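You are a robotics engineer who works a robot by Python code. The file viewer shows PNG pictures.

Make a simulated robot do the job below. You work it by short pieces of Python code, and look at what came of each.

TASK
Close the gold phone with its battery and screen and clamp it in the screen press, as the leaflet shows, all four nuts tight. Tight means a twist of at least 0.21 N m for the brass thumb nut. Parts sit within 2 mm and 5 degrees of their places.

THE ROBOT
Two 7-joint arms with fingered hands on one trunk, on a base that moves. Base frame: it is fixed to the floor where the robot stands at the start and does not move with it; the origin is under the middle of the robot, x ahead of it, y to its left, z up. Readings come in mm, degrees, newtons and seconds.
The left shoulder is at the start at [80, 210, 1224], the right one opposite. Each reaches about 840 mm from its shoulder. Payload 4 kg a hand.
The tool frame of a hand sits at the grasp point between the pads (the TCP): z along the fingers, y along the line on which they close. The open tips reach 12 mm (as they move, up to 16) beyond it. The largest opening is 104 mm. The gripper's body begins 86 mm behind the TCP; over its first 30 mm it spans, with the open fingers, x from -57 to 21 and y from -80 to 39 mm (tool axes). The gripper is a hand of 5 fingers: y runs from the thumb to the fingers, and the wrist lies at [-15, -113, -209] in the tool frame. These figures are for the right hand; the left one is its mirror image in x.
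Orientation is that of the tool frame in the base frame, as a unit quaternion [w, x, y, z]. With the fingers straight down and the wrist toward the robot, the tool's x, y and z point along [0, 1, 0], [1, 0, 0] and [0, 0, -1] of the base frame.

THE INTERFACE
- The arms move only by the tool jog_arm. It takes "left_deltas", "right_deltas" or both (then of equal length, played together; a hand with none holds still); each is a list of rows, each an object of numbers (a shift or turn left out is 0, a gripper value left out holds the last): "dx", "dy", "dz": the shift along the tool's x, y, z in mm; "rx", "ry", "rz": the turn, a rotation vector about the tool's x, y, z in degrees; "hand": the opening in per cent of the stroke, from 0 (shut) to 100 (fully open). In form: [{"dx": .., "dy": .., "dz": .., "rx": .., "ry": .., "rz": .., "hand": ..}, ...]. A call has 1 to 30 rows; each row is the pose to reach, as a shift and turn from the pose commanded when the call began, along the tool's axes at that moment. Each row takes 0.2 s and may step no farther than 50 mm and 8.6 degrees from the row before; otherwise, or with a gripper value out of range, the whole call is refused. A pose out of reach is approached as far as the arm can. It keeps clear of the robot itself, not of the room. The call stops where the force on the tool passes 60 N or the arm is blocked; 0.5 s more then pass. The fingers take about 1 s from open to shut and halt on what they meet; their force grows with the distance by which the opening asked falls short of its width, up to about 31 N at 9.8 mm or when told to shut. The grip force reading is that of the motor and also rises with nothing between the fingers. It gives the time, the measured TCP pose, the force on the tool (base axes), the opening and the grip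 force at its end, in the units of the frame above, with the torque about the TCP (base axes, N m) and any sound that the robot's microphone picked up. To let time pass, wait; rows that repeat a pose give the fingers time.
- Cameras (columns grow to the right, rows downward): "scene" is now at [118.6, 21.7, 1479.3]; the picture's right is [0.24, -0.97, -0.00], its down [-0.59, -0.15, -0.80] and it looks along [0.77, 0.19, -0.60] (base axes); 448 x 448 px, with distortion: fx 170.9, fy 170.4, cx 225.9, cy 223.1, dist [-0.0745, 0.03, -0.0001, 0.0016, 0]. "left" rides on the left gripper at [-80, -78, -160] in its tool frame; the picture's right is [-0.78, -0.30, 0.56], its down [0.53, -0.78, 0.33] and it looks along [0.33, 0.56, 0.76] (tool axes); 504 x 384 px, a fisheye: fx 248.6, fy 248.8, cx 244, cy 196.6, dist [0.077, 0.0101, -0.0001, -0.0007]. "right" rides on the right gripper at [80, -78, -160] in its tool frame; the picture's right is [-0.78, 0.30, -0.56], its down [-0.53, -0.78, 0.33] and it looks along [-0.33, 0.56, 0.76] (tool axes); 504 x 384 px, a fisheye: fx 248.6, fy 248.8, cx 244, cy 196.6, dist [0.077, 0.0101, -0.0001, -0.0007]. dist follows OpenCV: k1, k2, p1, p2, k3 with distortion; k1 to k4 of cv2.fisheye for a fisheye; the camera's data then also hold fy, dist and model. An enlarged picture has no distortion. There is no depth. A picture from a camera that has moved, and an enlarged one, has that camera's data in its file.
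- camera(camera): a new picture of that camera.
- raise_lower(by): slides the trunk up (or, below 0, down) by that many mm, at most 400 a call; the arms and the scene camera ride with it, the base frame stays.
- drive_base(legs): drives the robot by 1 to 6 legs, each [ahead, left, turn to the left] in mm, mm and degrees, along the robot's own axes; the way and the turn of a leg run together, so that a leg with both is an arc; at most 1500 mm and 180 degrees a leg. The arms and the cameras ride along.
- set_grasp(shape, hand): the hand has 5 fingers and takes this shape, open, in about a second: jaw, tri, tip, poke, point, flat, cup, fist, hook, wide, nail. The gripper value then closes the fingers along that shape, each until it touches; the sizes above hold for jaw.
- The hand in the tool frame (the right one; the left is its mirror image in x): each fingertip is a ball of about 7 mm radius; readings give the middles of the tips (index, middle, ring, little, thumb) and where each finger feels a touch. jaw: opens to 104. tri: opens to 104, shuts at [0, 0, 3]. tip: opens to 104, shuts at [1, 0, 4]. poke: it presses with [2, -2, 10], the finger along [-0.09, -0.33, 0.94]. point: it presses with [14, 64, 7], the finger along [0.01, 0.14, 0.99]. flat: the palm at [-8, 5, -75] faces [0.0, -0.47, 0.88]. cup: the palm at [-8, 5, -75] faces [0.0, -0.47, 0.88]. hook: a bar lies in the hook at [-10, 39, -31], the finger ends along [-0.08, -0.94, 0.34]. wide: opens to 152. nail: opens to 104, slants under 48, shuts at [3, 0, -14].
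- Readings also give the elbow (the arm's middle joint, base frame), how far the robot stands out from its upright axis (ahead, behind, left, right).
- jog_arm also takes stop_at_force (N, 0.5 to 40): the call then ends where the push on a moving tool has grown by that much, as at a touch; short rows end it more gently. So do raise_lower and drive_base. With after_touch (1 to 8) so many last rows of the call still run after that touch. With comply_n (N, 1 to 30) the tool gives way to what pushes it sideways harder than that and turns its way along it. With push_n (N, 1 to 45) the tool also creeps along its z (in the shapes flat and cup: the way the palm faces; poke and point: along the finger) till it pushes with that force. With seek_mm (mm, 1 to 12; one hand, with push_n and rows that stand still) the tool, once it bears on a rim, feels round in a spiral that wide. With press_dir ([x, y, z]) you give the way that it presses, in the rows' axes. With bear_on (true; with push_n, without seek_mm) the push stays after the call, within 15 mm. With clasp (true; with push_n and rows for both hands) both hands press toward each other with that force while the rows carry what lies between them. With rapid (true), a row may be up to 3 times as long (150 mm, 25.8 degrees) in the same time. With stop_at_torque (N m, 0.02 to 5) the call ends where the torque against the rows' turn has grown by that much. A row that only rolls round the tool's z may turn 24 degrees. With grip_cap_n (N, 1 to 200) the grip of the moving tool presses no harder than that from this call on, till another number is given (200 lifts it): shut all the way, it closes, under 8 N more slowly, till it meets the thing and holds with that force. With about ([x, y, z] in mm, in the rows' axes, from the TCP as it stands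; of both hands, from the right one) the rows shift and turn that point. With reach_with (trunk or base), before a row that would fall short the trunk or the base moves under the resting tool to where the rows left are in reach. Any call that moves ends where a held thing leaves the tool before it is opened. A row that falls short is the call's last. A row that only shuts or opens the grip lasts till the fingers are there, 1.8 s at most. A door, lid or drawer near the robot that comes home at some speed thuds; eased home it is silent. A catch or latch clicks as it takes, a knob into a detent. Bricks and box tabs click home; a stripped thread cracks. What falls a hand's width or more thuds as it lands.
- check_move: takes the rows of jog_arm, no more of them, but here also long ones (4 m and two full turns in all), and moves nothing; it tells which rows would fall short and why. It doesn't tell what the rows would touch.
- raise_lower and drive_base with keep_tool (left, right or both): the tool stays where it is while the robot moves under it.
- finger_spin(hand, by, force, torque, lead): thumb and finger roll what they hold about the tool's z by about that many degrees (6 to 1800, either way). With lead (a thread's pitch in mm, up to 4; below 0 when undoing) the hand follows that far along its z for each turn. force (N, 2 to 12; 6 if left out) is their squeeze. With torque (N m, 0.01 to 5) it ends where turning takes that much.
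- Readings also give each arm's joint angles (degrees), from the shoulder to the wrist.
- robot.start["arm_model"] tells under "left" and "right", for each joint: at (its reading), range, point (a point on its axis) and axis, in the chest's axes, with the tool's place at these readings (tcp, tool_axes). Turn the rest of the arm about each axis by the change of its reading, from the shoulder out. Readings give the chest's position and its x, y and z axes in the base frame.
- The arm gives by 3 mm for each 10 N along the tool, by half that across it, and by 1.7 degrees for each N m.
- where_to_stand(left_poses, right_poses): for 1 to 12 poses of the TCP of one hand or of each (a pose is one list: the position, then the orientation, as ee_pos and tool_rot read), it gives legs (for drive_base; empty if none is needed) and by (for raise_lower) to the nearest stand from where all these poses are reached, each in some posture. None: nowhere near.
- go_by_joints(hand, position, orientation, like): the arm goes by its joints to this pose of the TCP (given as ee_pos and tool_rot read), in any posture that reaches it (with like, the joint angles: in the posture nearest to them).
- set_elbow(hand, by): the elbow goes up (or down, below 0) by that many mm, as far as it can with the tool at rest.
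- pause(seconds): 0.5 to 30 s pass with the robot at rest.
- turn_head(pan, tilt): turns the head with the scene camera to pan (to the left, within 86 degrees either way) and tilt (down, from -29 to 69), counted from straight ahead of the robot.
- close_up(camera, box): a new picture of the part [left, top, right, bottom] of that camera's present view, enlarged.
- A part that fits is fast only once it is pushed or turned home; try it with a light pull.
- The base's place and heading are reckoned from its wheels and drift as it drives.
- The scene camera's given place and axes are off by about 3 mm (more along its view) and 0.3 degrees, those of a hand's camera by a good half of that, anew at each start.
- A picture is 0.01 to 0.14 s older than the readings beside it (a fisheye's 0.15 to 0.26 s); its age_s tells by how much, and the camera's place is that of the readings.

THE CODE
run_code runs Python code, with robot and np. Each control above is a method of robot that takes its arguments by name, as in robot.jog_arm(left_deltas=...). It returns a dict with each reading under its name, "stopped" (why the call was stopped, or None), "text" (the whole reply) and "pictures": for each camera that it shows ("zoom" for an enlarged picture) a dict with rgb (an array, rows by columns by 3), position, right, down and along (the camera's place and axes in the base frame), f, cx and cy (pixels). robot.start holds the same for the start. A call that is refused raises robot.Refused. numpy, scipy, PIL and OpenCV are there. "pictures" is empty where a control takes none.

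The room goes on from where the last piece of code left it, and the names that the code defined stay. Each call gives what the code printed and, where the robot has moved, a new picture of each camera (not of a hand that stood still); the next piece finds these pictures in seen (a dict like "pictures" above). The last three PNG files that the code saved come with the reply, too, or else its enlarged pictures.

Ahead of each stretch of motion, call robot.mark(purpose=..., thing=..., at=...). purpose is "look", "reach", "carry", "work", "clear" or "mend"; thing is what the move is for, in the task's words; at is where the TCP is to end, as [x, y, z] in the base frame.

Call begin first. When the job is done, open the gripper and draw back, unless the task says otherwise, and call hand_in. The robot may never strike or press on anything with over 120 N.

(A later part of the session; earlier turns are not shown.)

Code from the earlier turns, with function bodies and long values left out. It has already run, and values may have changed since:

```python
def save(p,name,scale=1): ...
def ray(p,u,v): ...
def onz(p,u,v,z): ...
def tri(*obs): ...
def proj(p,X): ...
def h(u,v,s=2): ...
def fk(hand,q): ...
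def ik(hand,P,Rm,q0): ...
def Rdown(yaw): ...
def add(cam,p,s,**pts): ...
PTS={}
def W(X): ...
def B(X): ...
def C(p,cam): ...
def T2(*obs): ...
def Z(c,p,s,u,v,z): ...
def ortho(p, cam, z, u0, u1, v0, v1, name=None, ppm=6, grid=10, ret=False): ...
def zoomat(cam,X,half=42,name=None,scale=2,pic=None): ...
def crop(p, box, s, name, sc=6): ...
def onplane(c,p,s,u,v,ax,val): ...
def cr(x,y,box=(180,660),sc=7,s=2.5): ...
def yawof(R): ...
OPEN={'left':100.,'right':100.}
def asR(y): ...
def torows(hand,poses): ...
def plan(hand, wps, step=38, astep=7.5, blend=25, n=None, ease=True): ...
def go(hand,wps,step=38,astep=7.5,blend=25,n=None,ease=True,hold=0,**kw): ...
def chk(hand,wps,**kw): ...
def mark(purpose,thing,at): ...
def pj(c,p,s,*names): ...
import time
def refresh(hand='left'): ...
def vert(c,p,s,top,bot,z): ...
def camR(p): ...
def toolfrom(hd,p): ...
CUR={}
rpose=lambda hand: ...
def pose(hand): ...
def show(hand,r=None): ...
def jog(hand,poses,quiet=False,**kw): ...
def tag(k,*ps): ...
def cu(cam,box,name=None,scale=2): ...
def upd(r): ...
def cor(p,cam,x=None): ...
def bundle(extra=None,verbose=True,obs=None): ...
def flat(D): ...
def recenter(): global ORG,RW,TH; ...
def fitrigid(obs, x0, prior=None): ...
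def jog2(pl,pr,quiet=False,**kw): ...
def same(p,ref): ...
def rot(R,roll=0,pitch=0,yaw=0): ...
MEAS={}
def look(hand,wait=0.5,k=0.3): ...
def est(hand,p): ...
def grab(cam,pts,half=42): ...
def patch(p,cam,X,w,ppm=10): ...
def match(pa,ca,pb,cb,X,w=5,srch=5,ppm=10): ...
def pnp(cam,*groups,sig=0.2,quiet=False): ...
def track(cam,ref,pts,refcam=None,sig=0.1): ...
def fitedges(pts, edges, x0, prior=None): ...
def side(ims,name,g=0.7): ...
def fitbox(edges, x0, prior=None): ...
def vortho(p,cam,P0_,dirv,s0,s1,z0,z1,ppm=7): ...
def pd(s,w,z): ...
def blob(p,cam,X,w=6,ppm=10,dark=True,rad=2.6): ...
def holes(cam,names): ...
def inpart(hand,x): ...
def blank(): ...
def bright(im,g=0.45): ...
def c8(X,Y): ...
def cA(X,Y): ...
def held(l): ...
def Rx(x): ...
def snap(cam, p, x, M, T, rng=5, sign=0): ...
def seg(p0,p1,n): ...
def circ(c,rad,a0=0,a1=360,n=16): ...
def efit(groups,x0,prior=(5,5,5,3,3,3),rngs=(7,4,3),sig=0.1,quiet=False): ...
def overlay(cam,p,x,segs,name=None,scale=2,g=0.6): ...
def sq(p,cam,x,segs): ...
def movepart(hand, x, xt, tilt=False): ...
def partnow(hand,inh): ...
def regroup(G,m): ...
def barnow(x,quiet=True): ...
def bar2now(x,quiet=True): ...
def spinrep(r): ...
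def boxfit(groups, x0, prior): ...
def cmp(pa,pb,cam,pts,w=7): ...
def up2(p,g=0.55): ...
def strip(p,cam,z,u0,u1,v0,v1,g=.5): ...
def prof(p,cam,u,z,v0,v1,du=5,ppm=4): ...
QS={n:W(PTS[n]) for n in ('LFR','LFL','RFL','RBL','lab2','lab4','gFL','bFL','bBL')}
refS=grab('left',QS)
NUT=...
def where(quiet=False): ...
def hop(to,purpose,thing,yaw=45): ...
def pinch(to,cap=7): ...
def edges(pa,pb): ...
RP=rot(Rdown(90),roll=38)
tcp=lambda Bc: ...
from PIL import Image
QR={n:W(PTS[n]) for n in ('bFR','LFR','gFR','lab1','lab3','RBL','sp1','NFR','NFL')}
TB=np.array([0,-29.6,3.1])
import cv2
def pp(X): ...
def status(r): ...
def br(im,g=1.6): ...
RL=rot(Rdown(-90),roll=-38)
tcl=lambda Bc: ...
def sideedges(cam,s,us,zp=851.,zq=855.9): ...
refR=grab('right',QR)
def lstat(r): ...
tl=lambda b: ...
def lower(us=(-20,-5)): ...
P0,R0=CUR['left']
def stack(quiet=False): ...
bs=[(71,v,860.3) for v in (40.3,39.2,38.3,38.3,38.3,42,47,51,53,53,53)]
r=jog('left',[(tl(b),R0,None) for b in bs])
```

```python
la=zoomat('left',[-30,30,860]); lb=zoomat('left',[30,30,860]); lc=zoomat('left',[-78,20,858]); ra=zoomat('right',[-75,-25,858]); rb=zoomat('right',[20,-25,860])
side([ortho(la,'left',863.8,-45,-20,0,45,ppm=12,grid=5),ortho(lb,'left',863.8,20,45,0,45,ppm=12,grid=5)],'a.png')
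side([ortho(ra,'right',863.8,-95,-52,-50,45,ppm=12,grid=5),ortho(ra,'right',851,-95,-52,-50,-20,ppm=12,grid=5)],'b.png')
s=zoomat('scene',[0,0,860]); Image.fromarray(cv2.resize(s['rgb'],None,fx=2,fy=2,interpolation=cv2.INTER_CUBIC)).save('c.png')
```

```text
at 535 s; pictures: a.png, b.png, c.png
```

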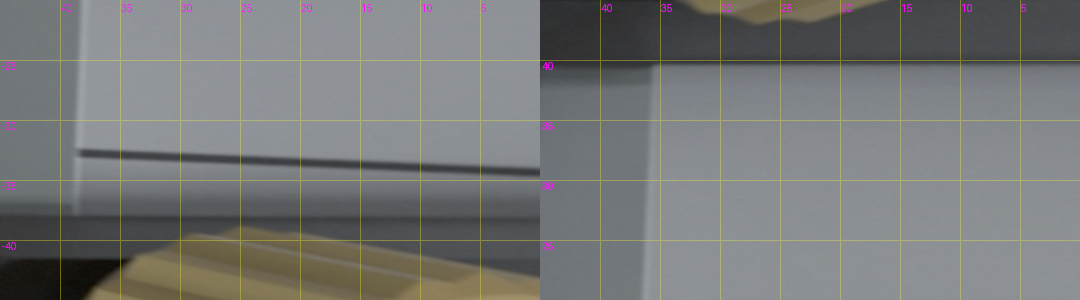

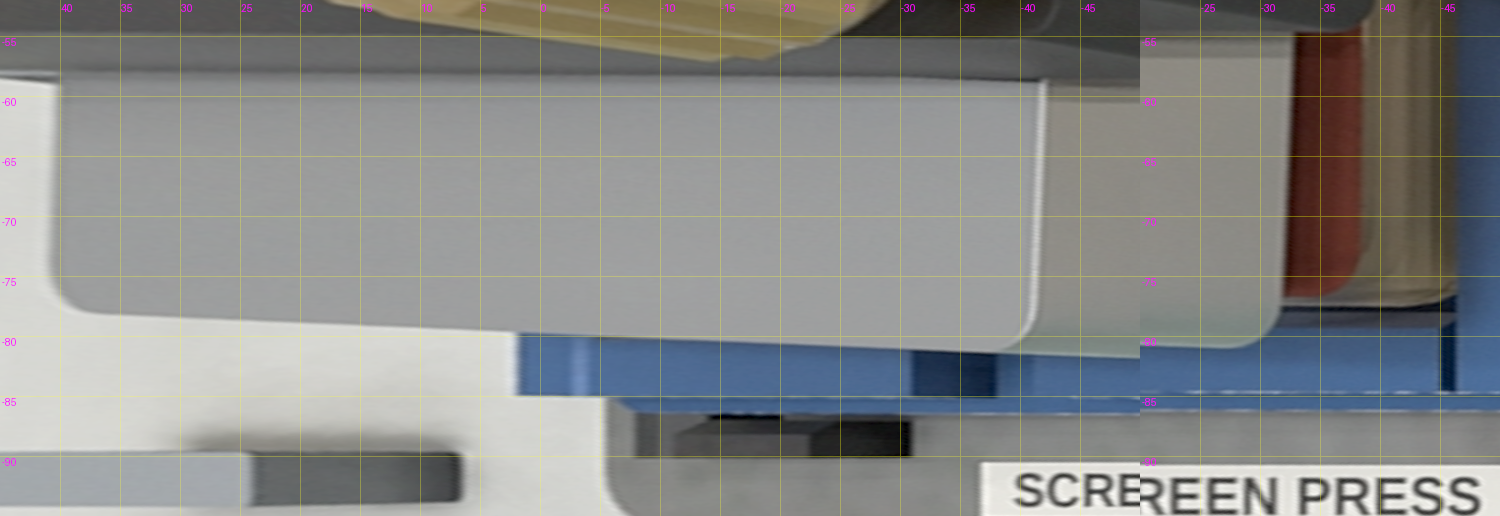

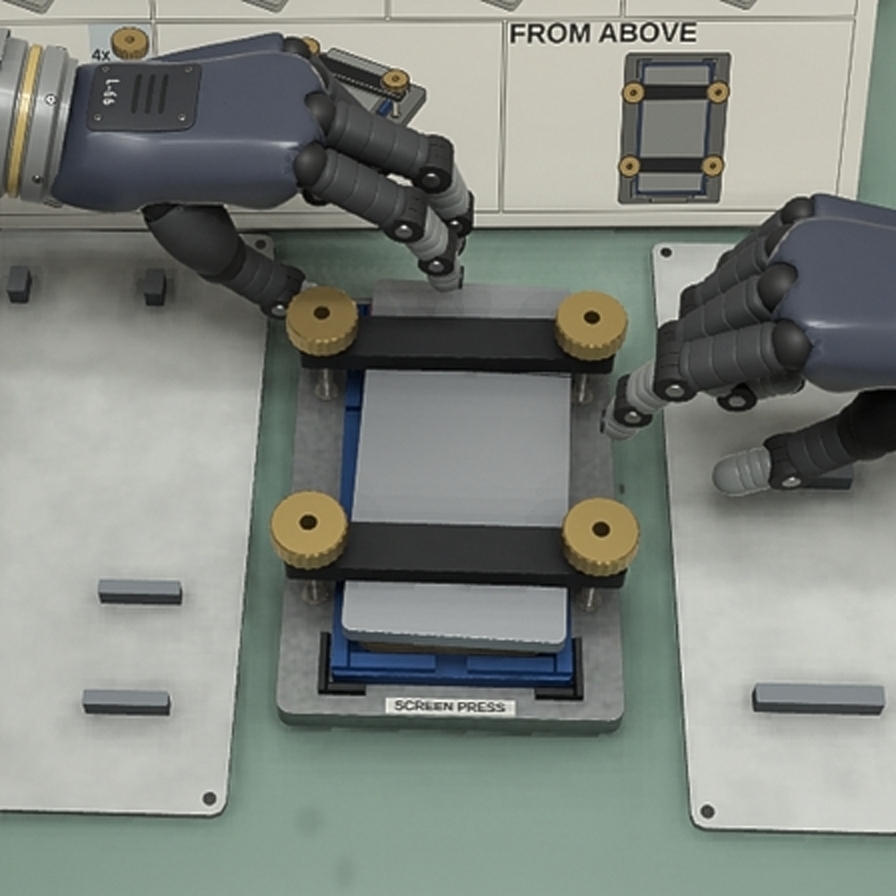

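```python
RL0=R0; CUR['left']=MEAS['left']; CUR['right']=MEAS['right']
wl=[(tcl([71,72,866]),RL,None),(tcl([45,90,873]),RL,None),(tcl([-9,106,868]),RL,None)]
wr=[(tcp([25,-94,874]),RP,None),(tcp([66,-78,870]),RP,None),(tcp([72,-60.5,860.3]),RP,None)]
pl=plan('left',wl,12,6,12,None,True); pr=plan('right',wr,11,6,12,None,True); print(len(pl),len(pr))
n=max(len(pl),len(pr))+2; pl+= [pl[-1]]*(n-len(pl)); pr+=[pr[-1]]*(n-len(pr))
for a,b in zip(pl,pr): print(np.round(a[0]+a[1]@TB,1),np.round(b[0]+b[1]@TB,1))
c=robot.check_move(left_deltas=torows('left',pl),right_deltas=torows('right',pr)); print(c['text'][:200])
if 'every row is in reach' in c['text']:
    mark('mend','plate',tcp([69,-48,860]))
    r=upd(robot.jog_arm(left_deltas=torows('left',pl),right_deltas=torows('right',pr)))
    print(r['stopped']); show('left',r); show('right',r)
    CUR['left']=(pl[-1][0],RL); CUR['right']=(pr[-1][0],RP)
    time.sleep(.3)
    track('left',refS,QS); track('right',refR,QR); P,R=MEAS['right']; print('ball',P+R@TB)
```

```text
11 11
[ 71.2  57.8 862.2] [  -4.3 -105.2  865.2]
[ 70.2  68.2 865.1] [   5.2 -101.5  868.1]
[ 64.7  76.3 867.7] [ 14.7 -97.9 870.9]
[ 55.8  82.5 870.1] [ 24.3 -94.3 872.8]
[ 46.5  88.2 871.9] [ 34.  -90.5 873.1]
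[ 36.4  92.5 872.1] [ 43.7 -86.7 872.2]
[ 25.7  95.7 871.2] [ 53.5 -82.9 871.2]
[ 15.1  98.9 870.2] [ 62.5 -78.4 869.7]
[  4.4 102.  869.2] [ 68.1 -71.5 866.4]
[ -5.3 104.9 868.3] [ 70.9 -63.6 862. ]
[ -9. 106. 868.] [ 72.  -60.5 860.3]
[ -9. 106. 868.] [ 72.  -60.5 860.3]
[ -9. 106. 868.] [ 72.  -60.5 860.3]
every row is in reach
left fingertips at the last pose, as now bent (base frame): [[770.0, 234.0, 904.0], [786.0, 242.0, 904.0], [774.0, 307.0, 928.0], [782.0, 317.0, 933.0], [759.0, 281.0, 868.0]]
ri
None
left read [-11.3   85.57 888.9 ] yaw -90.04 [ -0.03 -35.23] gap 43.2 grip 0.1 F [0.74 0.43 0.2 ] T [-0.    0.02  0.  ] t 538.0
   left_mean force: [-0.07, -0.1, 0.11]
   left_fingertips: [[-8.7, 29.2, 4.1], [9.3, 28.7, 3.0], [25.0, -7.1, -55.3], [36.4, -7.4, -62.0], [-0.2, -29.4, 3.3]]
right read [ 73.05 -37.76 879.3 ] yaw 89.92 [-0.05 35.33] gap 43.1 grip 0.1 F [ 0.44  0.24 -0.1 ] T [-0.02  0.01  0.  ] t 538.0
   right_mean force: [-0.31, -0.02, -0.02]
   right_fingertips: [[0.0, 29.0, 4.0], [-9.7, -3.0, -46.7], [-25.9, -7.1, -54.4], [-35.7, -8.6, -62.3], [-0.3, -29.1, 2.9]]
[('LFR', 1.0), ('RFL', 0.99), ('RBL', 0.0), ('lab2', 0.96), ('lab4', 0.98), ('gFL', 0.99), ('bFL', 0.97), ('bBL', 0.46), ('k', 0.99)]
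left pnp [ 0.88 -0.26  1.24  0.01 -0.02 -0.03] res [0.08 0.15 0.12 0.12 0.28 0.13 0.19]
left est [-10.63  85.36 888.5 ] yaw -90.23 aim [ -9.    84.58 888.67]
[('bFR', 0.55), ('LFR', 0.99), ('gFR', 0.0), ('lab1', 0.78), ('lab3', 0.68), ('RBL', 0.96), ('sp1', 0.95), ('NFR', 0.99), ('NFL', 1.0)]
right pnp [-0.22  0.45  0.61 -0.01  0.05 -0.06] res [0.08 1.24 0.05 0.27 0.04 0.17]
right est [ 71.89 -37.76 880.31] yaw 89.93 aim [ 72.   -39.08 880.97]
ball [ 71.86 -59.16 859.63]
at 538 s; pictures: scene, right, left, 2597_zoom.png, 2598_zoom.png, 2599_zoom.png
```

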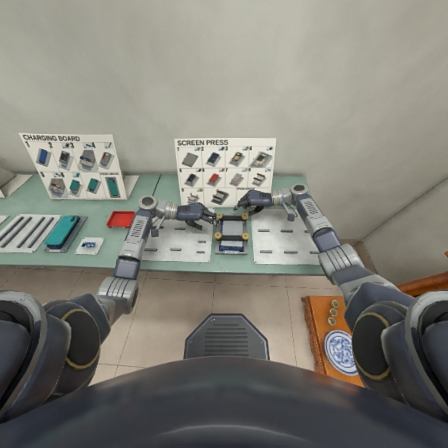

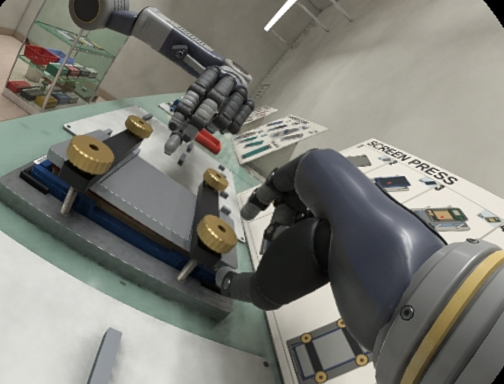

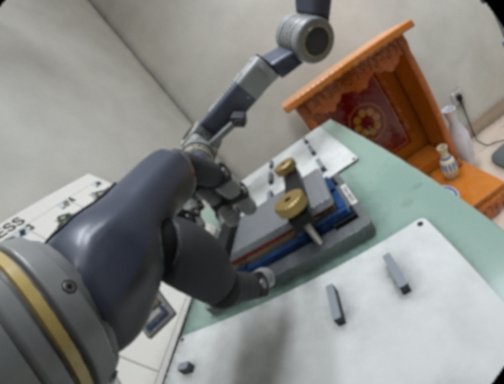

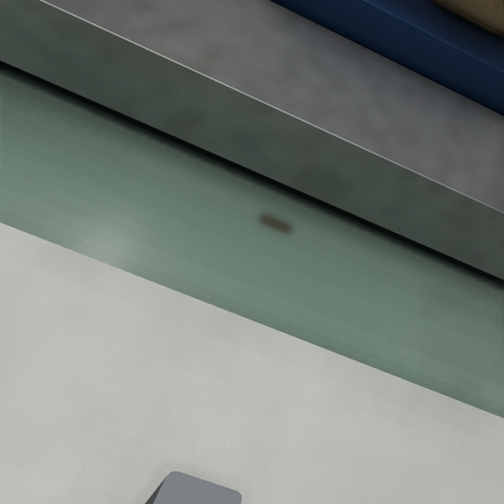

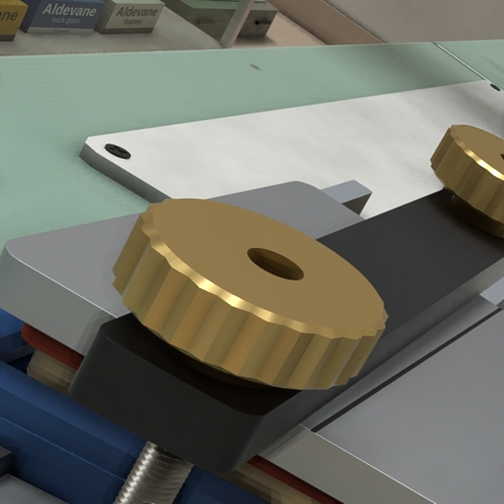

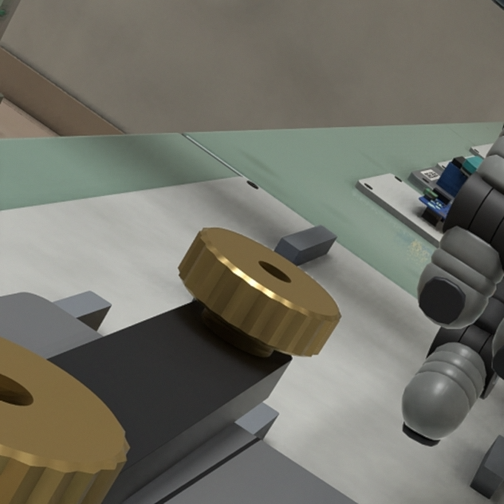

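```python
QL={n:QS[n] for n in ('LFR','RFL','lab2','lab4','gFL','bFL','k')}; QL['NFL']=NUT['FL'].copy(); QL['NFR']=NUT['FR'].copy()
refL=grab('left',QL)
QR={n:W(PTS[n]) for n in ('bFR','bBR','LFR','sp1')}; QR.update({'N'+k:NUT[k].copy() for k in NUT})
refR=grab('right',QR)
for n in ('NFL','NFR','NBL','NBR'):
    uv,q=blob(refR[n],'right',QR[n],w=8,rad=2.7); print(n,np.round(uv,1),round(q),np.round(proj(cor(refR[n],'right'),B(QR[n]))[0],1))
USL=(-69,-22,-8,5); USR=(-22,-5,10,25)
stack(); lower((-20,10))
def endpics(name='b.png'):
    p=zoomat('left',[-78,30,852]); print('cam',W(np.array(cor(p,'left')['position'])))
    ims=[ortho(p,'left',z,-92,-68,v0,v1,ppm=16,grid=2) for z,v0,v1 in ((863.8,20,45),(851,25,45),(847.3,30,52))]
    side(ims,name,g=.6); return p
p=endpics(); Image.fromarray(br(p['rgb'])).resize((1008,1008),Image.BICUBIC).save('c.png')
```

```text
NFL [274.3 276.5] 47 [275.2 276.4]
NFR [280. 275.] 42 [283.7 274.6]
NBL [255.2 257.4] 46 [256.8 258.4]
NBR [253.4 242.3] 39 [259.3 245.3]
plate centre -3.83 yaw -2.51 | left 36.99 (-2.60°) right -44.65 (-2.43°) width 81.64 [40.1 38.2 37.5 36.9] [-43.7 -44.5 -45.1 -45.6]
pad centre -1.49 yaw -0.57 | left 36.14 (-0.40°) right -39.12 (-0.73°) width 75.26 [36.6 36.4 36.2 36. ] [-38.8 -39.  -39.2 -39.4]
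u -20 phone centre -0.55 (w 75.0) mould centre -0.40 (w 89.5)
u 10 phone centre -0.75 (w 74.8) mould centre -0.50 (w 89.5)
cam [-89.54 243.81 967.21]
at 538 s; pictures: a.png, b.png, c.png
```

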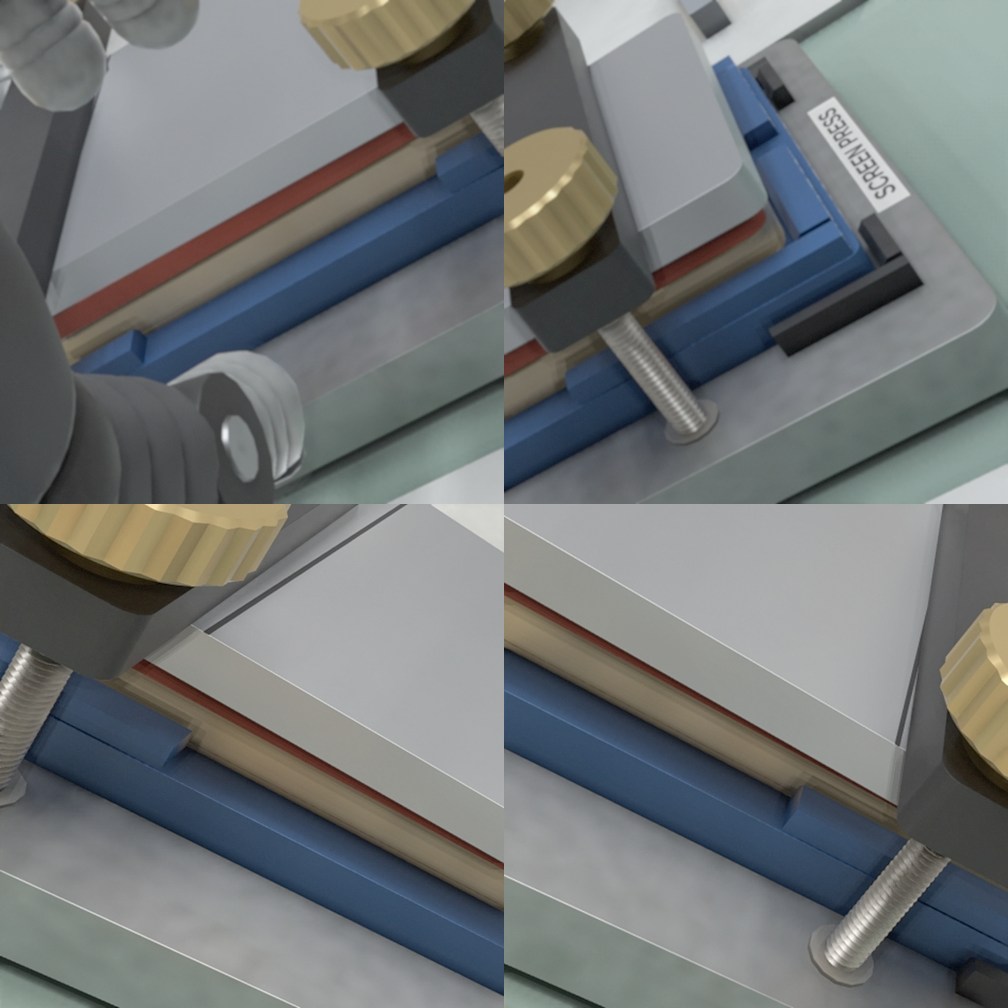

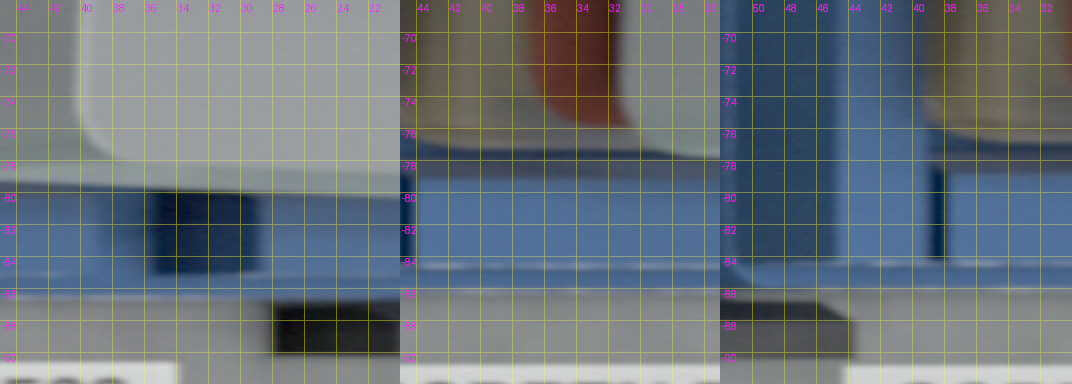

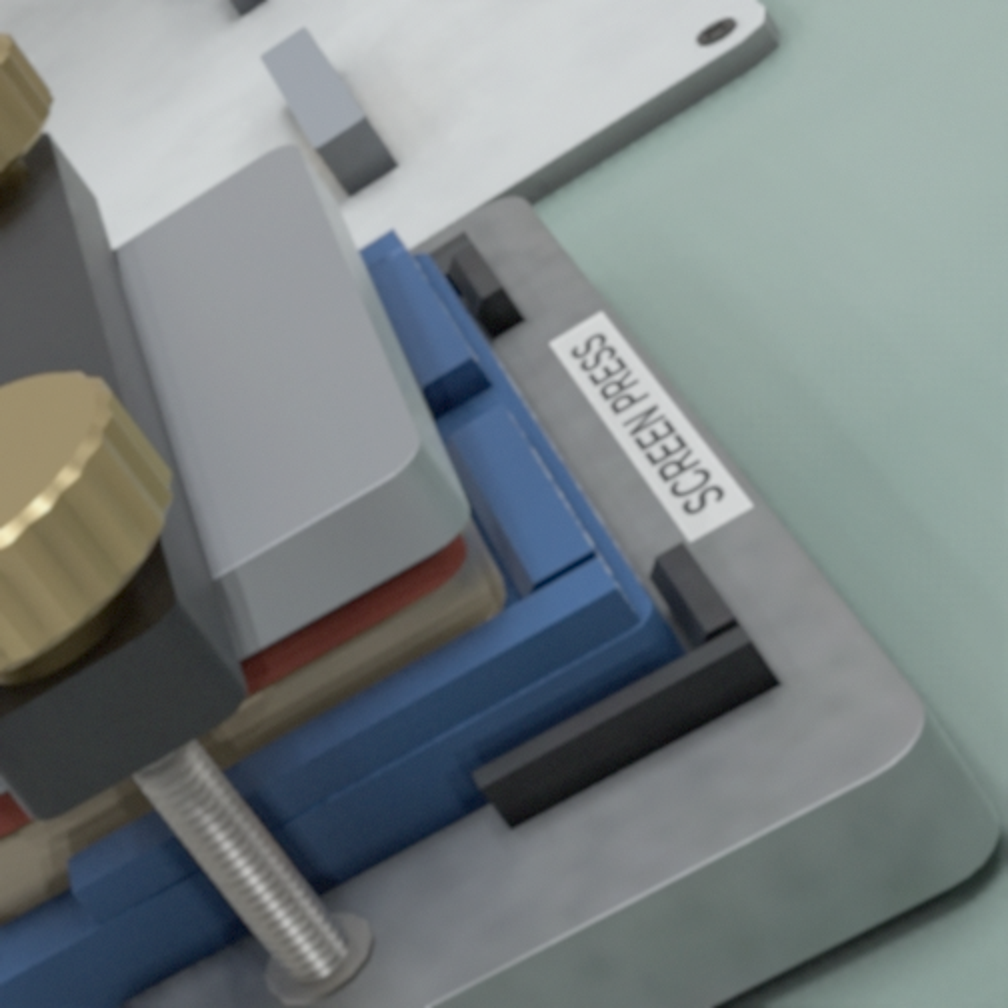

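```python
CUR['right']=MEAS['right']; RR0=MEAS['right'][1]; tr=lambda b: np.array(b,float)-RR0@TB
def rstat(r):
    time.sleep(.3)
    track('left',refL,QL); track('right',refR,QR); P,R=MEAS['right']; tb=np.array(r['right_fingertips'][4]); print('ball',P+R@tb,'nominal',P+R@TB)
    t=r.get('right_touch'); 
    if t and t[4]: print('touch',P+R@np.array(t[4]),'dir',R@(np.array(t[4])-tb))
    res=stack(); lower((-20,10)); endpics(); return res
bs=[(72.3,-57,860),(72.3,-54.8,860),(72,-53,860),(71.4,-51.4,860.1),(70.8,-50,860.2),(70.2,-48.6,860.3),(69.7,-47.4,860.3),(69.4,-46.8,860.3)]+[(69.4,-46.8,860.3)]*4
r=jog('right',[(tr(b),RR0,None) for b in bs])
print(r['stopped']); rstat(r)
```

```text
right read [ 72.34 -29.33 881.8 ] yaw 89.82 [ 0.05 35.15] gap 43.1 grip 0.0 F [ 1.08 -6.62  0.9 ] T [-0.15 -0.02  0.04] t 540.7
   right_mean force: [3.04, -4.19, 0.21]
   right_fingertips: [[0.0, 29.0, 4.0], [-9.7, -3.0, -46.7], [-25.9, -7.1, -54.4], [-35.7, -8.6, -62.3], [-0.1, -31.2, 4.3]]
   right_touch: [-, -, -, -, [-0.9, -26.3, 7.1]]
None
[('LFR', 1.0), ('RFL', 1.0), ('lab2', 1.0), ('lab4', 1.0), ('gFL', 1.0), ('bFL', 0.99), ('k', 1.0), ('NFL', 1.0), ('NFR', 1.0)]
left pnp [-0.49 -0.76  1.16 -0.01  0.04  0.02] res [0.03 0.08 0.04 0.04 0.06 0.06 0.1  0.05 0.02]
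left est [-10.54  84.53 888.8 ] yaw -90.26 aim [ -9.    84.58 888.67]
[('bFR', 0.98), ('bBR', 0.98), ('LFR', 1.0), ('sp1', 1.0), ('NFR', 1.0), ('NFL', 1.0), ('NBL', 1.0), ('NBR', 0.99)]
right pnp [ 0.29  0.1   0.13 -0.01  0.06 -0.02] res [0.06 0.06 0.02 0.08 0.09 0.03 0.02 0.02]
right est [ 71.25 -29.45 882.02] yaw 89.91 aim [ 69.43 -25.4  880.99]
ball [ 71.33 -51.47 859.5 ] nominal [ 71.23 -50.94 861.43]
touch [ 72.14 -45.89 860.3 ] dir [0.81 5.59 0.79]
plate centre -3.03 yaw -1.99 | left 37.74 (-2.03°) right -43.80 (-1.95°) width 81.54 [40.2 38.5 38.1 37.8] [-43.1 -43.6 -44.1 -44.6]
pad centre -0.85 yaw -0.23 | left 36.77 (-0.14°) right -38.46 (-0.33°) width 75.23 [37.  36.8 36.8 36.8] [-38.4 -38.4 -38.4 -38.6]
u -20 phone centre -0.40 (w 74.9) mould centre -0.35 (w 89.4)
u 10 phone centre -0.55 (w 74.6) mould centre -0.50 (w 89.3)
cam [-89.36 243.   967.55]
at 541 s; pictures: scene, right, a.png, b.png
```

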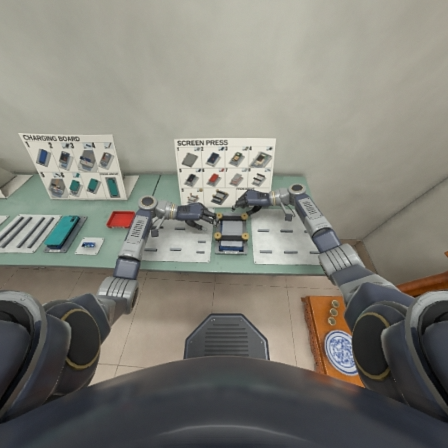

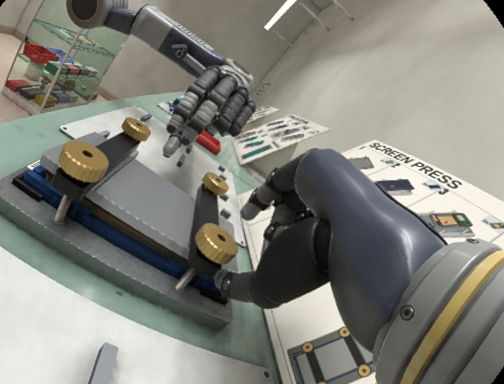

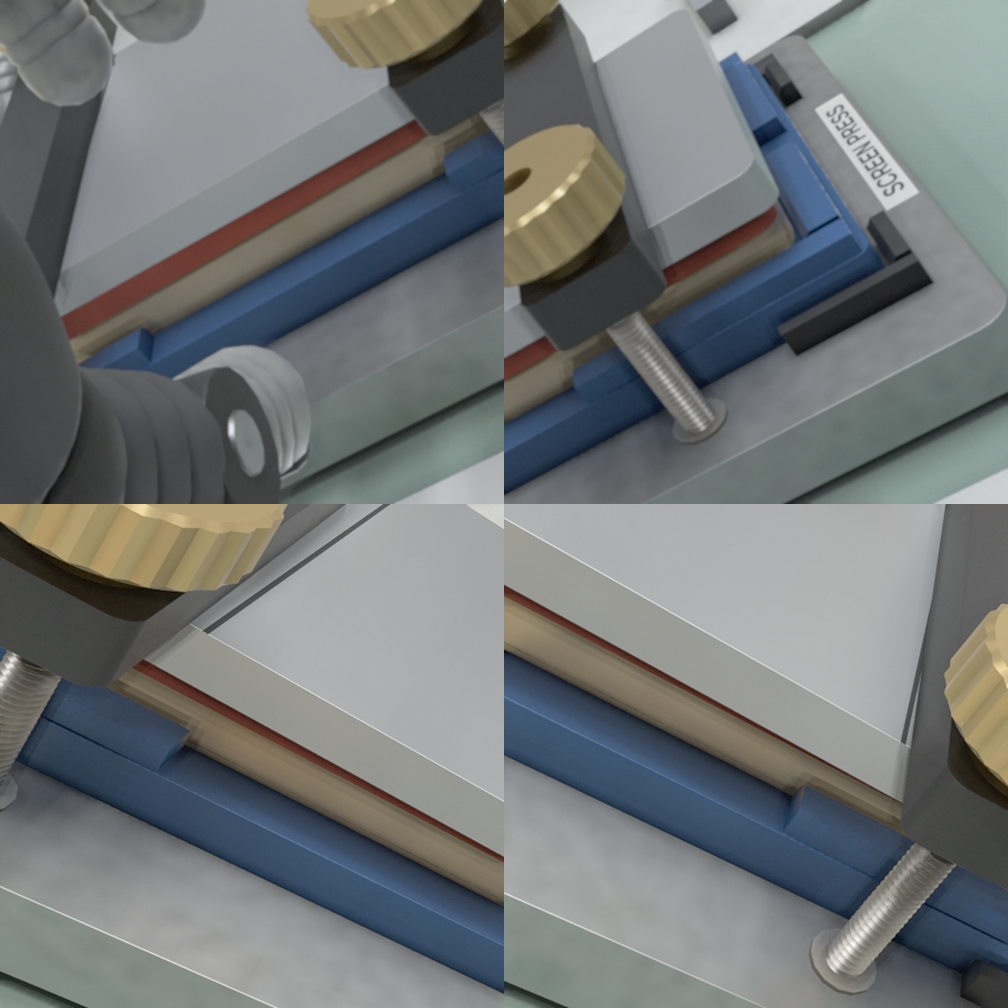

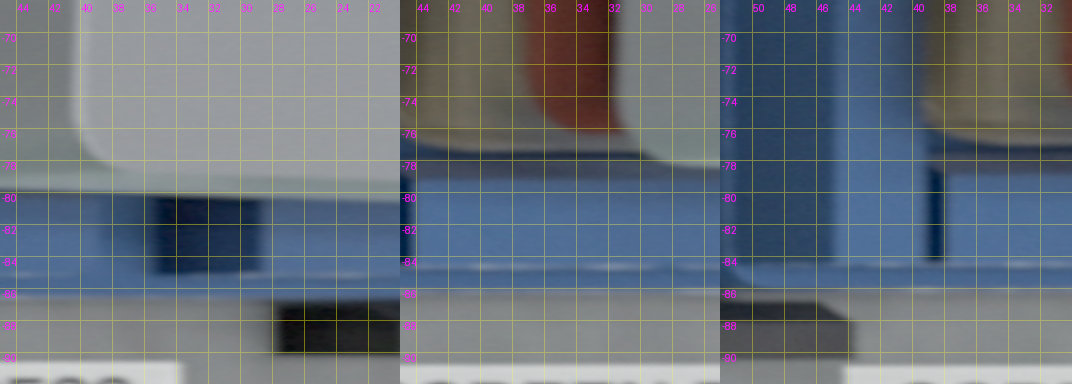

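```python
bs=[(68.8,-46.2,860.2),(68.2,-45.6,860.1),(67.6,-45,860),(67.2,-44.7,860)]+[(67.2,-44.7,860)]*4
r=jog('right',[(tr(b),RR0,None) for b in bs])
print(r['stopped']); rstat(r)
```

```text
right read [ 70.28 -27.09 880.1 ] yaw 89.86 [ 0.15 35.13] gap 43.9 grip 0.0 F [ 3.5  -7.82  0.4 ] T [-0.16 -0.07  0.06] t 542.6
   right_mean force: [5.52, -5.94, -0.09]
   right_fingertips: [[0.0, 29.0, 4.0], [-9.7, -3.0, -46.7], [-25.9, -7.1, -54.4], [-35.7, -8.6, -62.3], [-1.9, -31.8, 3.1]]
   right_touch: [-, -, -, -, [-0.9, -24.8, 5.9]]
None
[('LFR', 1.0), ('RFL', 1.0), ('lab2', 1.0), ('lab4', 1.0), ('gFL', 1.0), ('bFL', 0.99), ('k', 1.0), ('NFL', 1.0), ('NFR', 1.0)]
left pnp [-0.41 -0.67  1.06  0.    0.03  0.01] res [0.04 0.05 0.03 0.03 0.06 0.06 0.07 0.03 0.  ]
left est [-10.45  84.25 888.77] yaw -90.25 aim [ -9.    84.58 888.67]
[('bFR', 0.98), ('bBR', 0.97), ('LFR', 1.0), ('sp1', 1.0), ('NFR', 1.0), ('NFL', 1.0), ('NBL', 1.0), ('NBR', 0.98)]
right pnp [-0.04 -0.84  0.22  0.06  0.05 -0.04] res [0.02 0.11 0.02 0.07 0.08 0.04 0.08 0.03]
right est [ 69.64 -28.31 881.23] yaw 89.87 aim [ 67.23 -23.3  880.69]
ball [ 71.5  -51.61 859.36] nominal [ 69.6  -49.86 860.7 ]
touch [ 70.52 -44.36 861.42] dir [-0.97  7.26  2.05]
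plate centre -2.62 yaw -1.75 | left 38.15 (-1.78°) right -43.39 (-1.73°) width 81.54 [40.3 38.9 38.5 38.1] [-42.7 -43.2 -43.7 -44.1]
pad centre -0.41 yaw 0.03 | left 37.24 (0.16°) right -38.07 (-0.11°) width 75.31 [37.  37.2 37.2 37.2] [-38.  -38.  -38.  -38.2]
u -20 phone centre 0.00 (w 75.1) mould centre -0.25 (w 89.6)
u 10 phone centre -0.10 (w 74.9) mould centre -0.30 (w 89.5)
cam [-89.25 242.72 967.56]
at 543 s; pictures: scene, a.png, b.png
```

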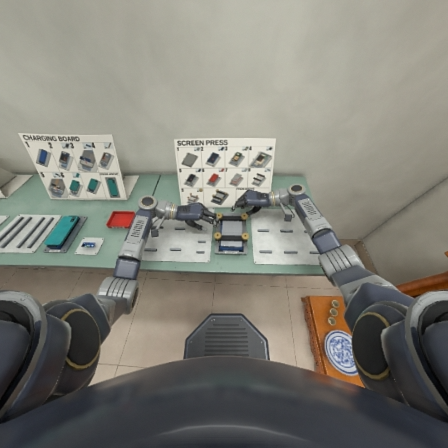

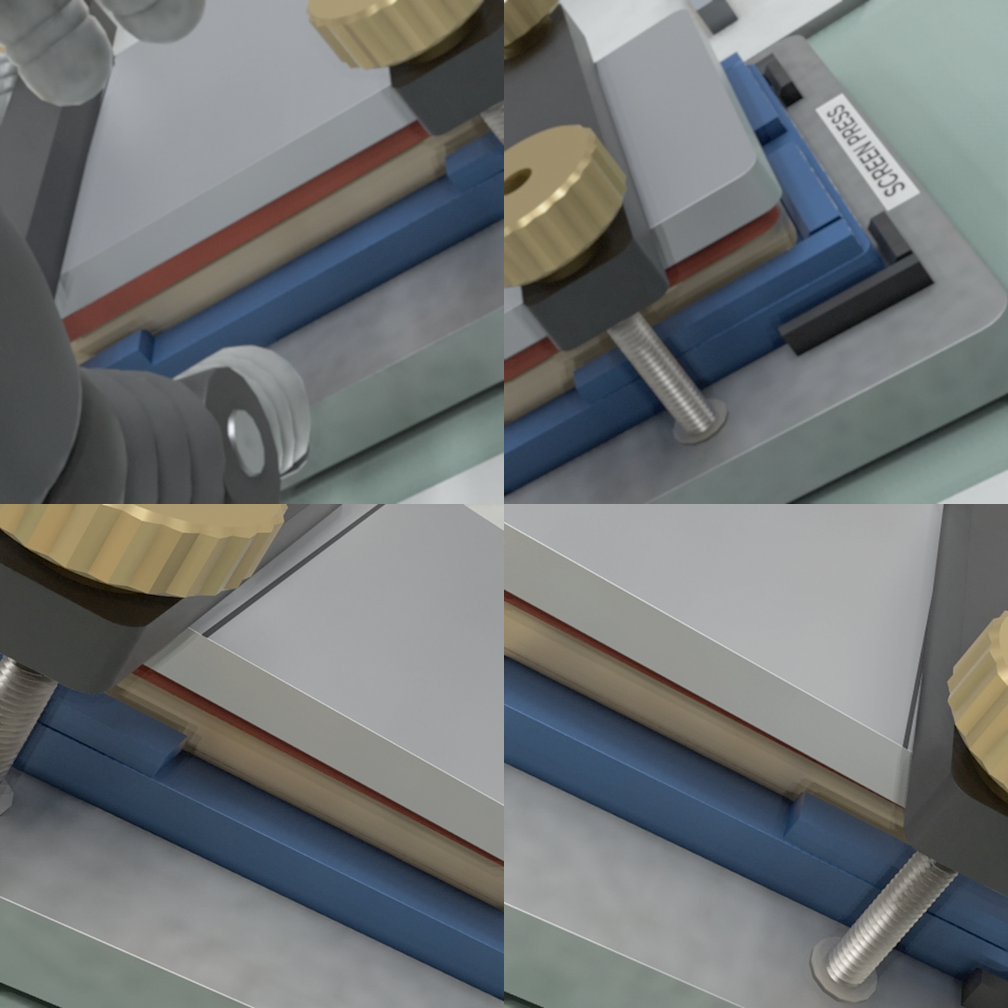

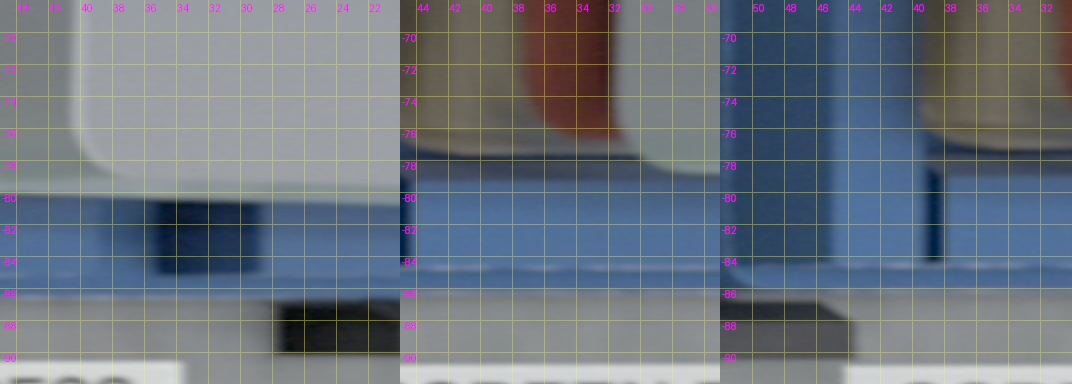

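```python
bs=[(66.4,-44.6,860),(65.6,-44.5,860),(64.8,-44.4,860),(64,-44.3,860)]+[(64,-44.3,860)]*4
r=jog('right',[(tr(b),RR0,None) for b in bs])
print(r['stopped']); rstat(r)
```

```text
right read [ 66.78 -27.81 880.9 ] yaw 89.86 [ 0.15 35.13] gap 43.2 grip 0.0 F [  3.05 -10.03   0.4 ] T [-0.22 -0.07  0.04] t 544.5
   right_mean force: [7.0, -7.17, 0.08]
   right_fingertips: [[0.0, 29.0, 4.0], [-9.7, -3.0, -46.7], [-25.9, -7.1, -54.4], [-35.7, -8.6, -62.3], [0.3, -30.7, 3.0]]
   right_touch: [-, -, -, -, [0.2, -25.9, 7.0]]
None
[('LFR', 1.0), ('RFL', 1.0), ('lab2', 1.0), ('lab4', 1.0), ('gFL', 1.0), ('bFL', 1.0), ('k', 1.0), ('NFL', 1.0), ('NFR', 1.0)]
left pnp [-0.49 -0.74  1.07 -0.    0.04  0.01] res [0.04 0.06 0.03 0.02 0.08 0.04 0.09 0.04 0.02]
left est [-10.42  84.03 888.8 ] yaw -90.25 aim [ -9.    84.58 888.67]
[('bFR', 0.98), ('bBR', 0.97), ('LFR', 1.0), ('sp1', 1.0), ('NFR', 1.0), ('NFL', 1.0), ('NBL', 1.0), ('NBR', 0.97)]
right pnp [-0.15  0.66  0.55  0.02  0.07 -0.03] res [0.03 0.13 0.06 0.07 0.07 0.   0.06 0.08]
right est [ 66.6  -27.91 881.37] yaw 89.88 aim [ 64.03 -22.9  880.69]
ball [ 66.26 -50.4  860.26] nominal [ 66.57 -49.47 860.86]
touch [ 66.39 -44.16 860.02] dir [ 0.13  6.24 -0.24]
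plate centre -2.30 yaw -1.56 | left 38.46 (-1.65°) right -43.05 (-1.47°) width 81.51 [40.5 39.1 38.8 38.5] [-42.5 -42.9 -43.3 -43.7]
pad centre -0.18 yaw 0.18 | left 37.43 (0.24°) right -37.78 (0.11°) width 75.20 [37.2 37.2 37.4 37.4] [-37.8 -37.8 -37.8 -37.8]
u -20 phone centre 0.20 (w 75.1) mould centre -0.25 (w 89.6)
u 10 phone centre 0.15 (w 74.8) mould centre -0.25 (w 89.4)
cam [-89.22 242.47 967.66]
at 545 s; pictures: scene, right, a.png, b.png
```

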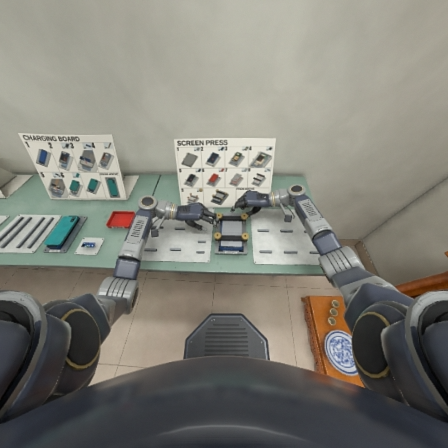

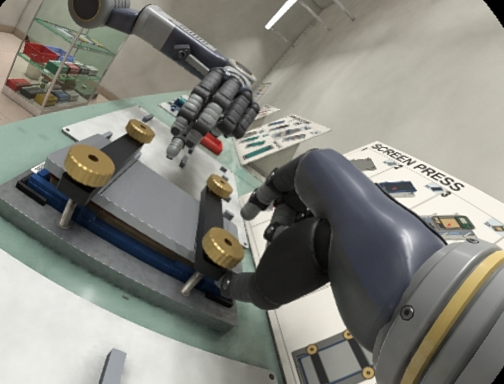

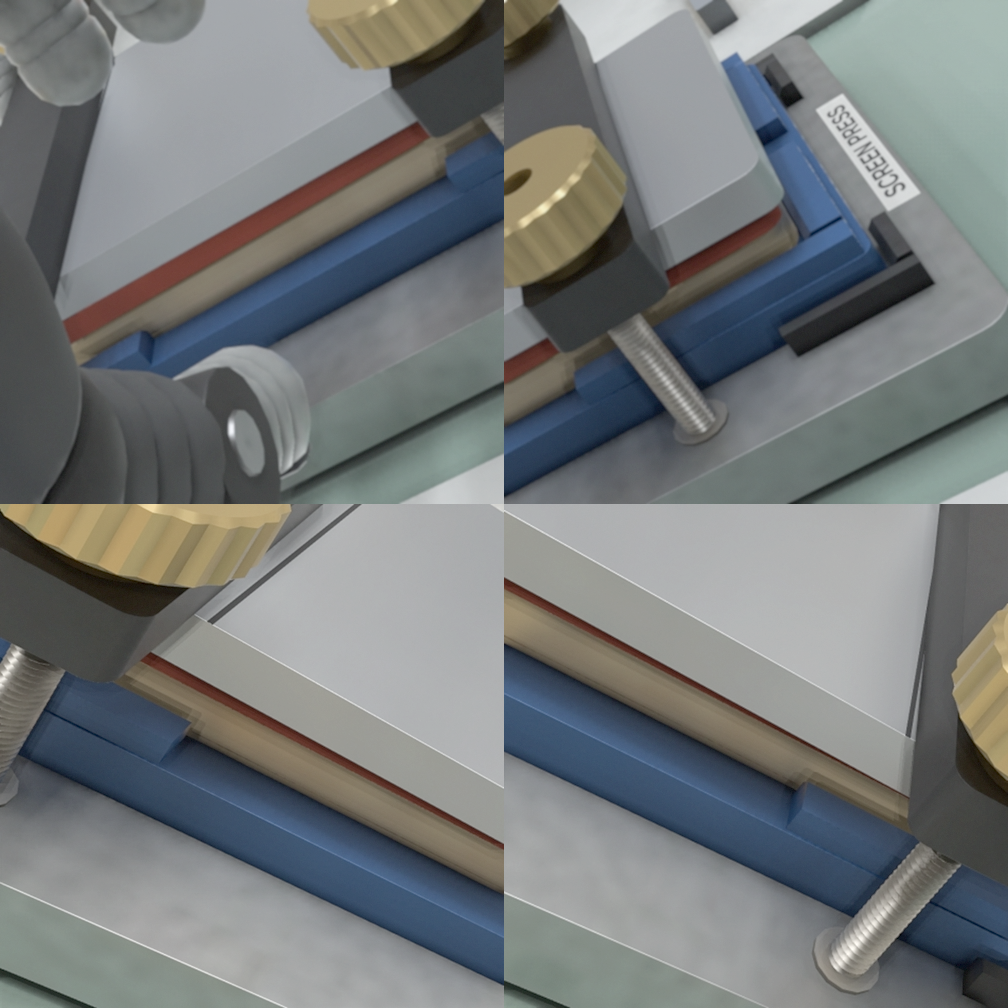

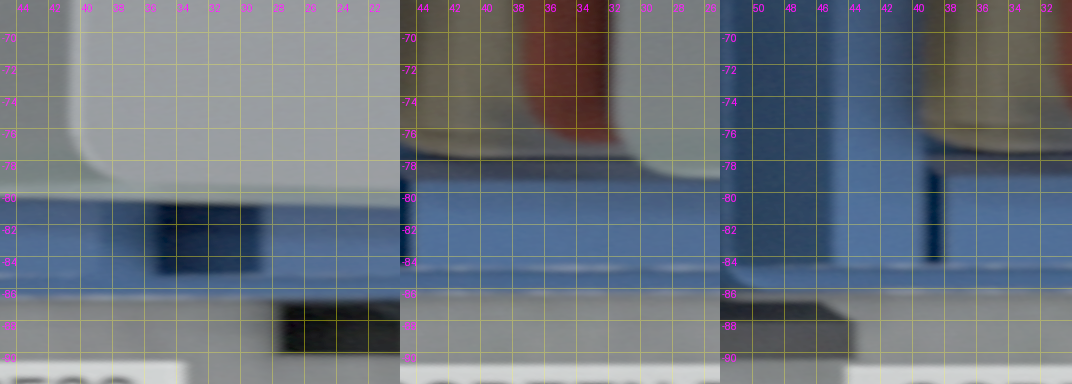

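```python
RV=Rdown(88.4); Rr=lambda a: rot(Rdown(90),roll=a)
PLc=CUR['left'][0]
wr=[(tr([67,-60,860]),RR0,42),(np.array([68,-78,880])-Rr(36)@TB,Rr(36),48),(np.array([35,-27,918.]),Rr(16),82),(np.array([-5,-2.3,908.]),RV,100),(np.array([-5,-2.3,888.]),RV,100)]
pr=plan('right',wr,16,6,10,None,True); pl=plan('left',[(PLc+[0,45,0],RL,None)],12,6,12,None,True); print(len(pl),len(pr))
n=max(len(pl),len(pr))+2; pl+= [pl[-1]]*(n-len(pl)); pr+=[pr[-1]]*(n-len(pr))
for p,R,g in pr: h=7.5+.52*g; print(np.round(p+R@[0,-h,3]),np.round(p+R@[0,h,4]),round(g))
c=robot.check_move(left_deltas=torows('left',pl),right_deltas=torows('right',pr)); print(c['text'][:60])
```

```text
5 12
[ 65. -52. 860.] [ 65.  -5. 896.] 42
[ 67. -65. 865.] [ 67. -17. 901.] 44
[ 67. -76. 875.] [ 67. -24. 912.] 47
[ 61. -79. 882.] [ 61. -17. 919.] 55
[ 52. -77. 888.] [ 52.  -3. 923.] 65
[ 42. -76. 895.] [ 42.  11. 926.] 75
[ 32. -73. 901.] [ 32.  25. 926.] 83
[ 19. -70. 902.] [ 20.  36. 919.] 89
[  6. -66. 903.] [  8.  47. 912.] 95
[ -5. -62. 902.] [ -2.  56. 902.] 99
[ -7. -62. 890.] [ -3.  57. 889.] 100
[ -7. -62. 885.] [ -3.  57. 884.] 100
[ -7. -62. 885.] [ -3.  57. 884.] 100
[ -7. -62. 885.] [ -3.  57. 884.] 100
every row is in reach
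left fingertips at the last pose, as n
at 545 s; pictures: scene
```

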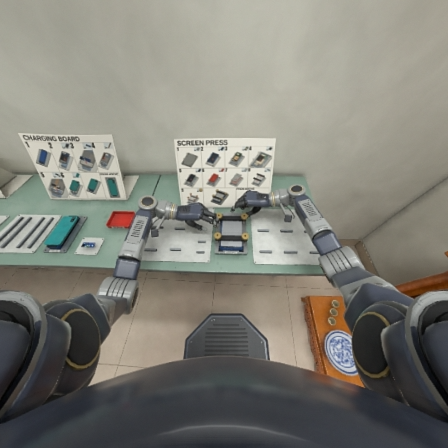

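```python
wr=[(tr([69,-60,860]),RR0,42),(np.array([70,-84,882])-Rr(36)@TB,Rr(36),48),(np.array([37,-32,926.]),Rr(16),82),(np.array([-5,-2.3,911.]),RV,100),(np.array([-5,-2.3,888.]),RV,100)]
pr=plan('right',wr,16,6,10,None,True); pl=plan('left',[(PLc+[0,45,0],RL,None)],12,6,12,None,True)
n=max(len(pl),len(pr))+2; pl+= [pl[-1]]*(n-len(pl)); pr+=[pr[-1]]*(n-len(pr))
for p,R,g in pr: h=7.5+.52*g; print(np.round(p+R@[0,-h,3]),end=' ')
mark('mend','plate',[-5,-2.3,863.5])
r=upd(robot.jog_arm(left_deltas=torows('left',pl),right_deltas=torows('right',pr)))
print(r['stopped']); show('left',r); show('right',r)
CUR['left']=(pl[-1][0],RL); CUR['right']=(pr[-1][0],RV); OPEN['right']=100.
time.sleep(.3)
track('left',refL,QL); g=where()
a=zoomat('right',[-10,-42,860]); b=zoomat('left',[0,42,865]); s=zoomat('scene',[0,0,870])
Image.fromarray(np.hstack([br(a['rgb']),br(b['rgb']),cv2.resize(s['rgb'],(504,504))])).save('a.png')
```

```text
[ 66. -51. 860.] [ 69. -65. 864.] [ 70. -78. 874.] [ 66. -85. 882.] [ 58. -84. 890.] [ 48. -82. 898.] [ 39. -80. 906.] [ 27. -76. 908.] [ 15. -71. 908.] [  2. -66. 908.] [ -6. -62. 903.] [ -7. -62. 890.] [ -7. -62. 885.] [ -7. -62. 885.] [ -7. -62. 885.] None
left read [ -8.72 130.57 888.2 ] yaw -90.22 [  0.04 -35.25] gap 43.2 grip 0.2 F [0.24 0.77 1.1 ] T [-0.   -0.01 -0.02] t 547.6
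   left_mean force: [-0.11, 0.01, 0.01]
   left_fingertips: [[-8.7, 29.2, 4.1], [9.3, 28.7, 3.0], [25.0, -7.1, -55.3], [36.4, -7.4, -62.0], [-0.2, -29.4, 3.3]]
right read [ -2.66  -2.52 888.9 ] yaw 88.64 [-0.45  0.1 ] gap 98.1 grip 0.1 F [-0.26 -0.1  -0.7 ] T [ 0.02 -0.01 -0.03] t 547.6
   right_mean force: [-0.32, -0.02, 0.0]
   right_fingertips: [[0.4, 57.5, 2.5], [-9.7, -3.0, -46.7], [-25.9, -7.1, -54.4], [-35.7, -8.6, -62.3], [0.0, -59.4, 1.9]]
[('LFR', 1.0), ('RFL', 1.0), ('lab2', 1.0), ('lab4', 0.99), ('gFL', 0.99), ('bFL', 0.95), ('k', 1.0), ('NFL', 0.99), ('NFR', 1.0)]
Traceback (most recent call last):
  File "code238", line 10, in <module>
    track('left',refL,QL); g=where()
    ~~~~~^^^^^^^^^^^^^^^^
  File "code65", line 40, in track
    print(sc); pnp(cam,*groups,sig=sig)
               ~~~^^^^^^^^^^^^^^^^^^^^^
TypeError: 'numpy.float64' object is not callable
at 548 s; pictures: scene, right, left, 2797_zoom.png, 2798_zoom.png, 2799_zoom.png
```

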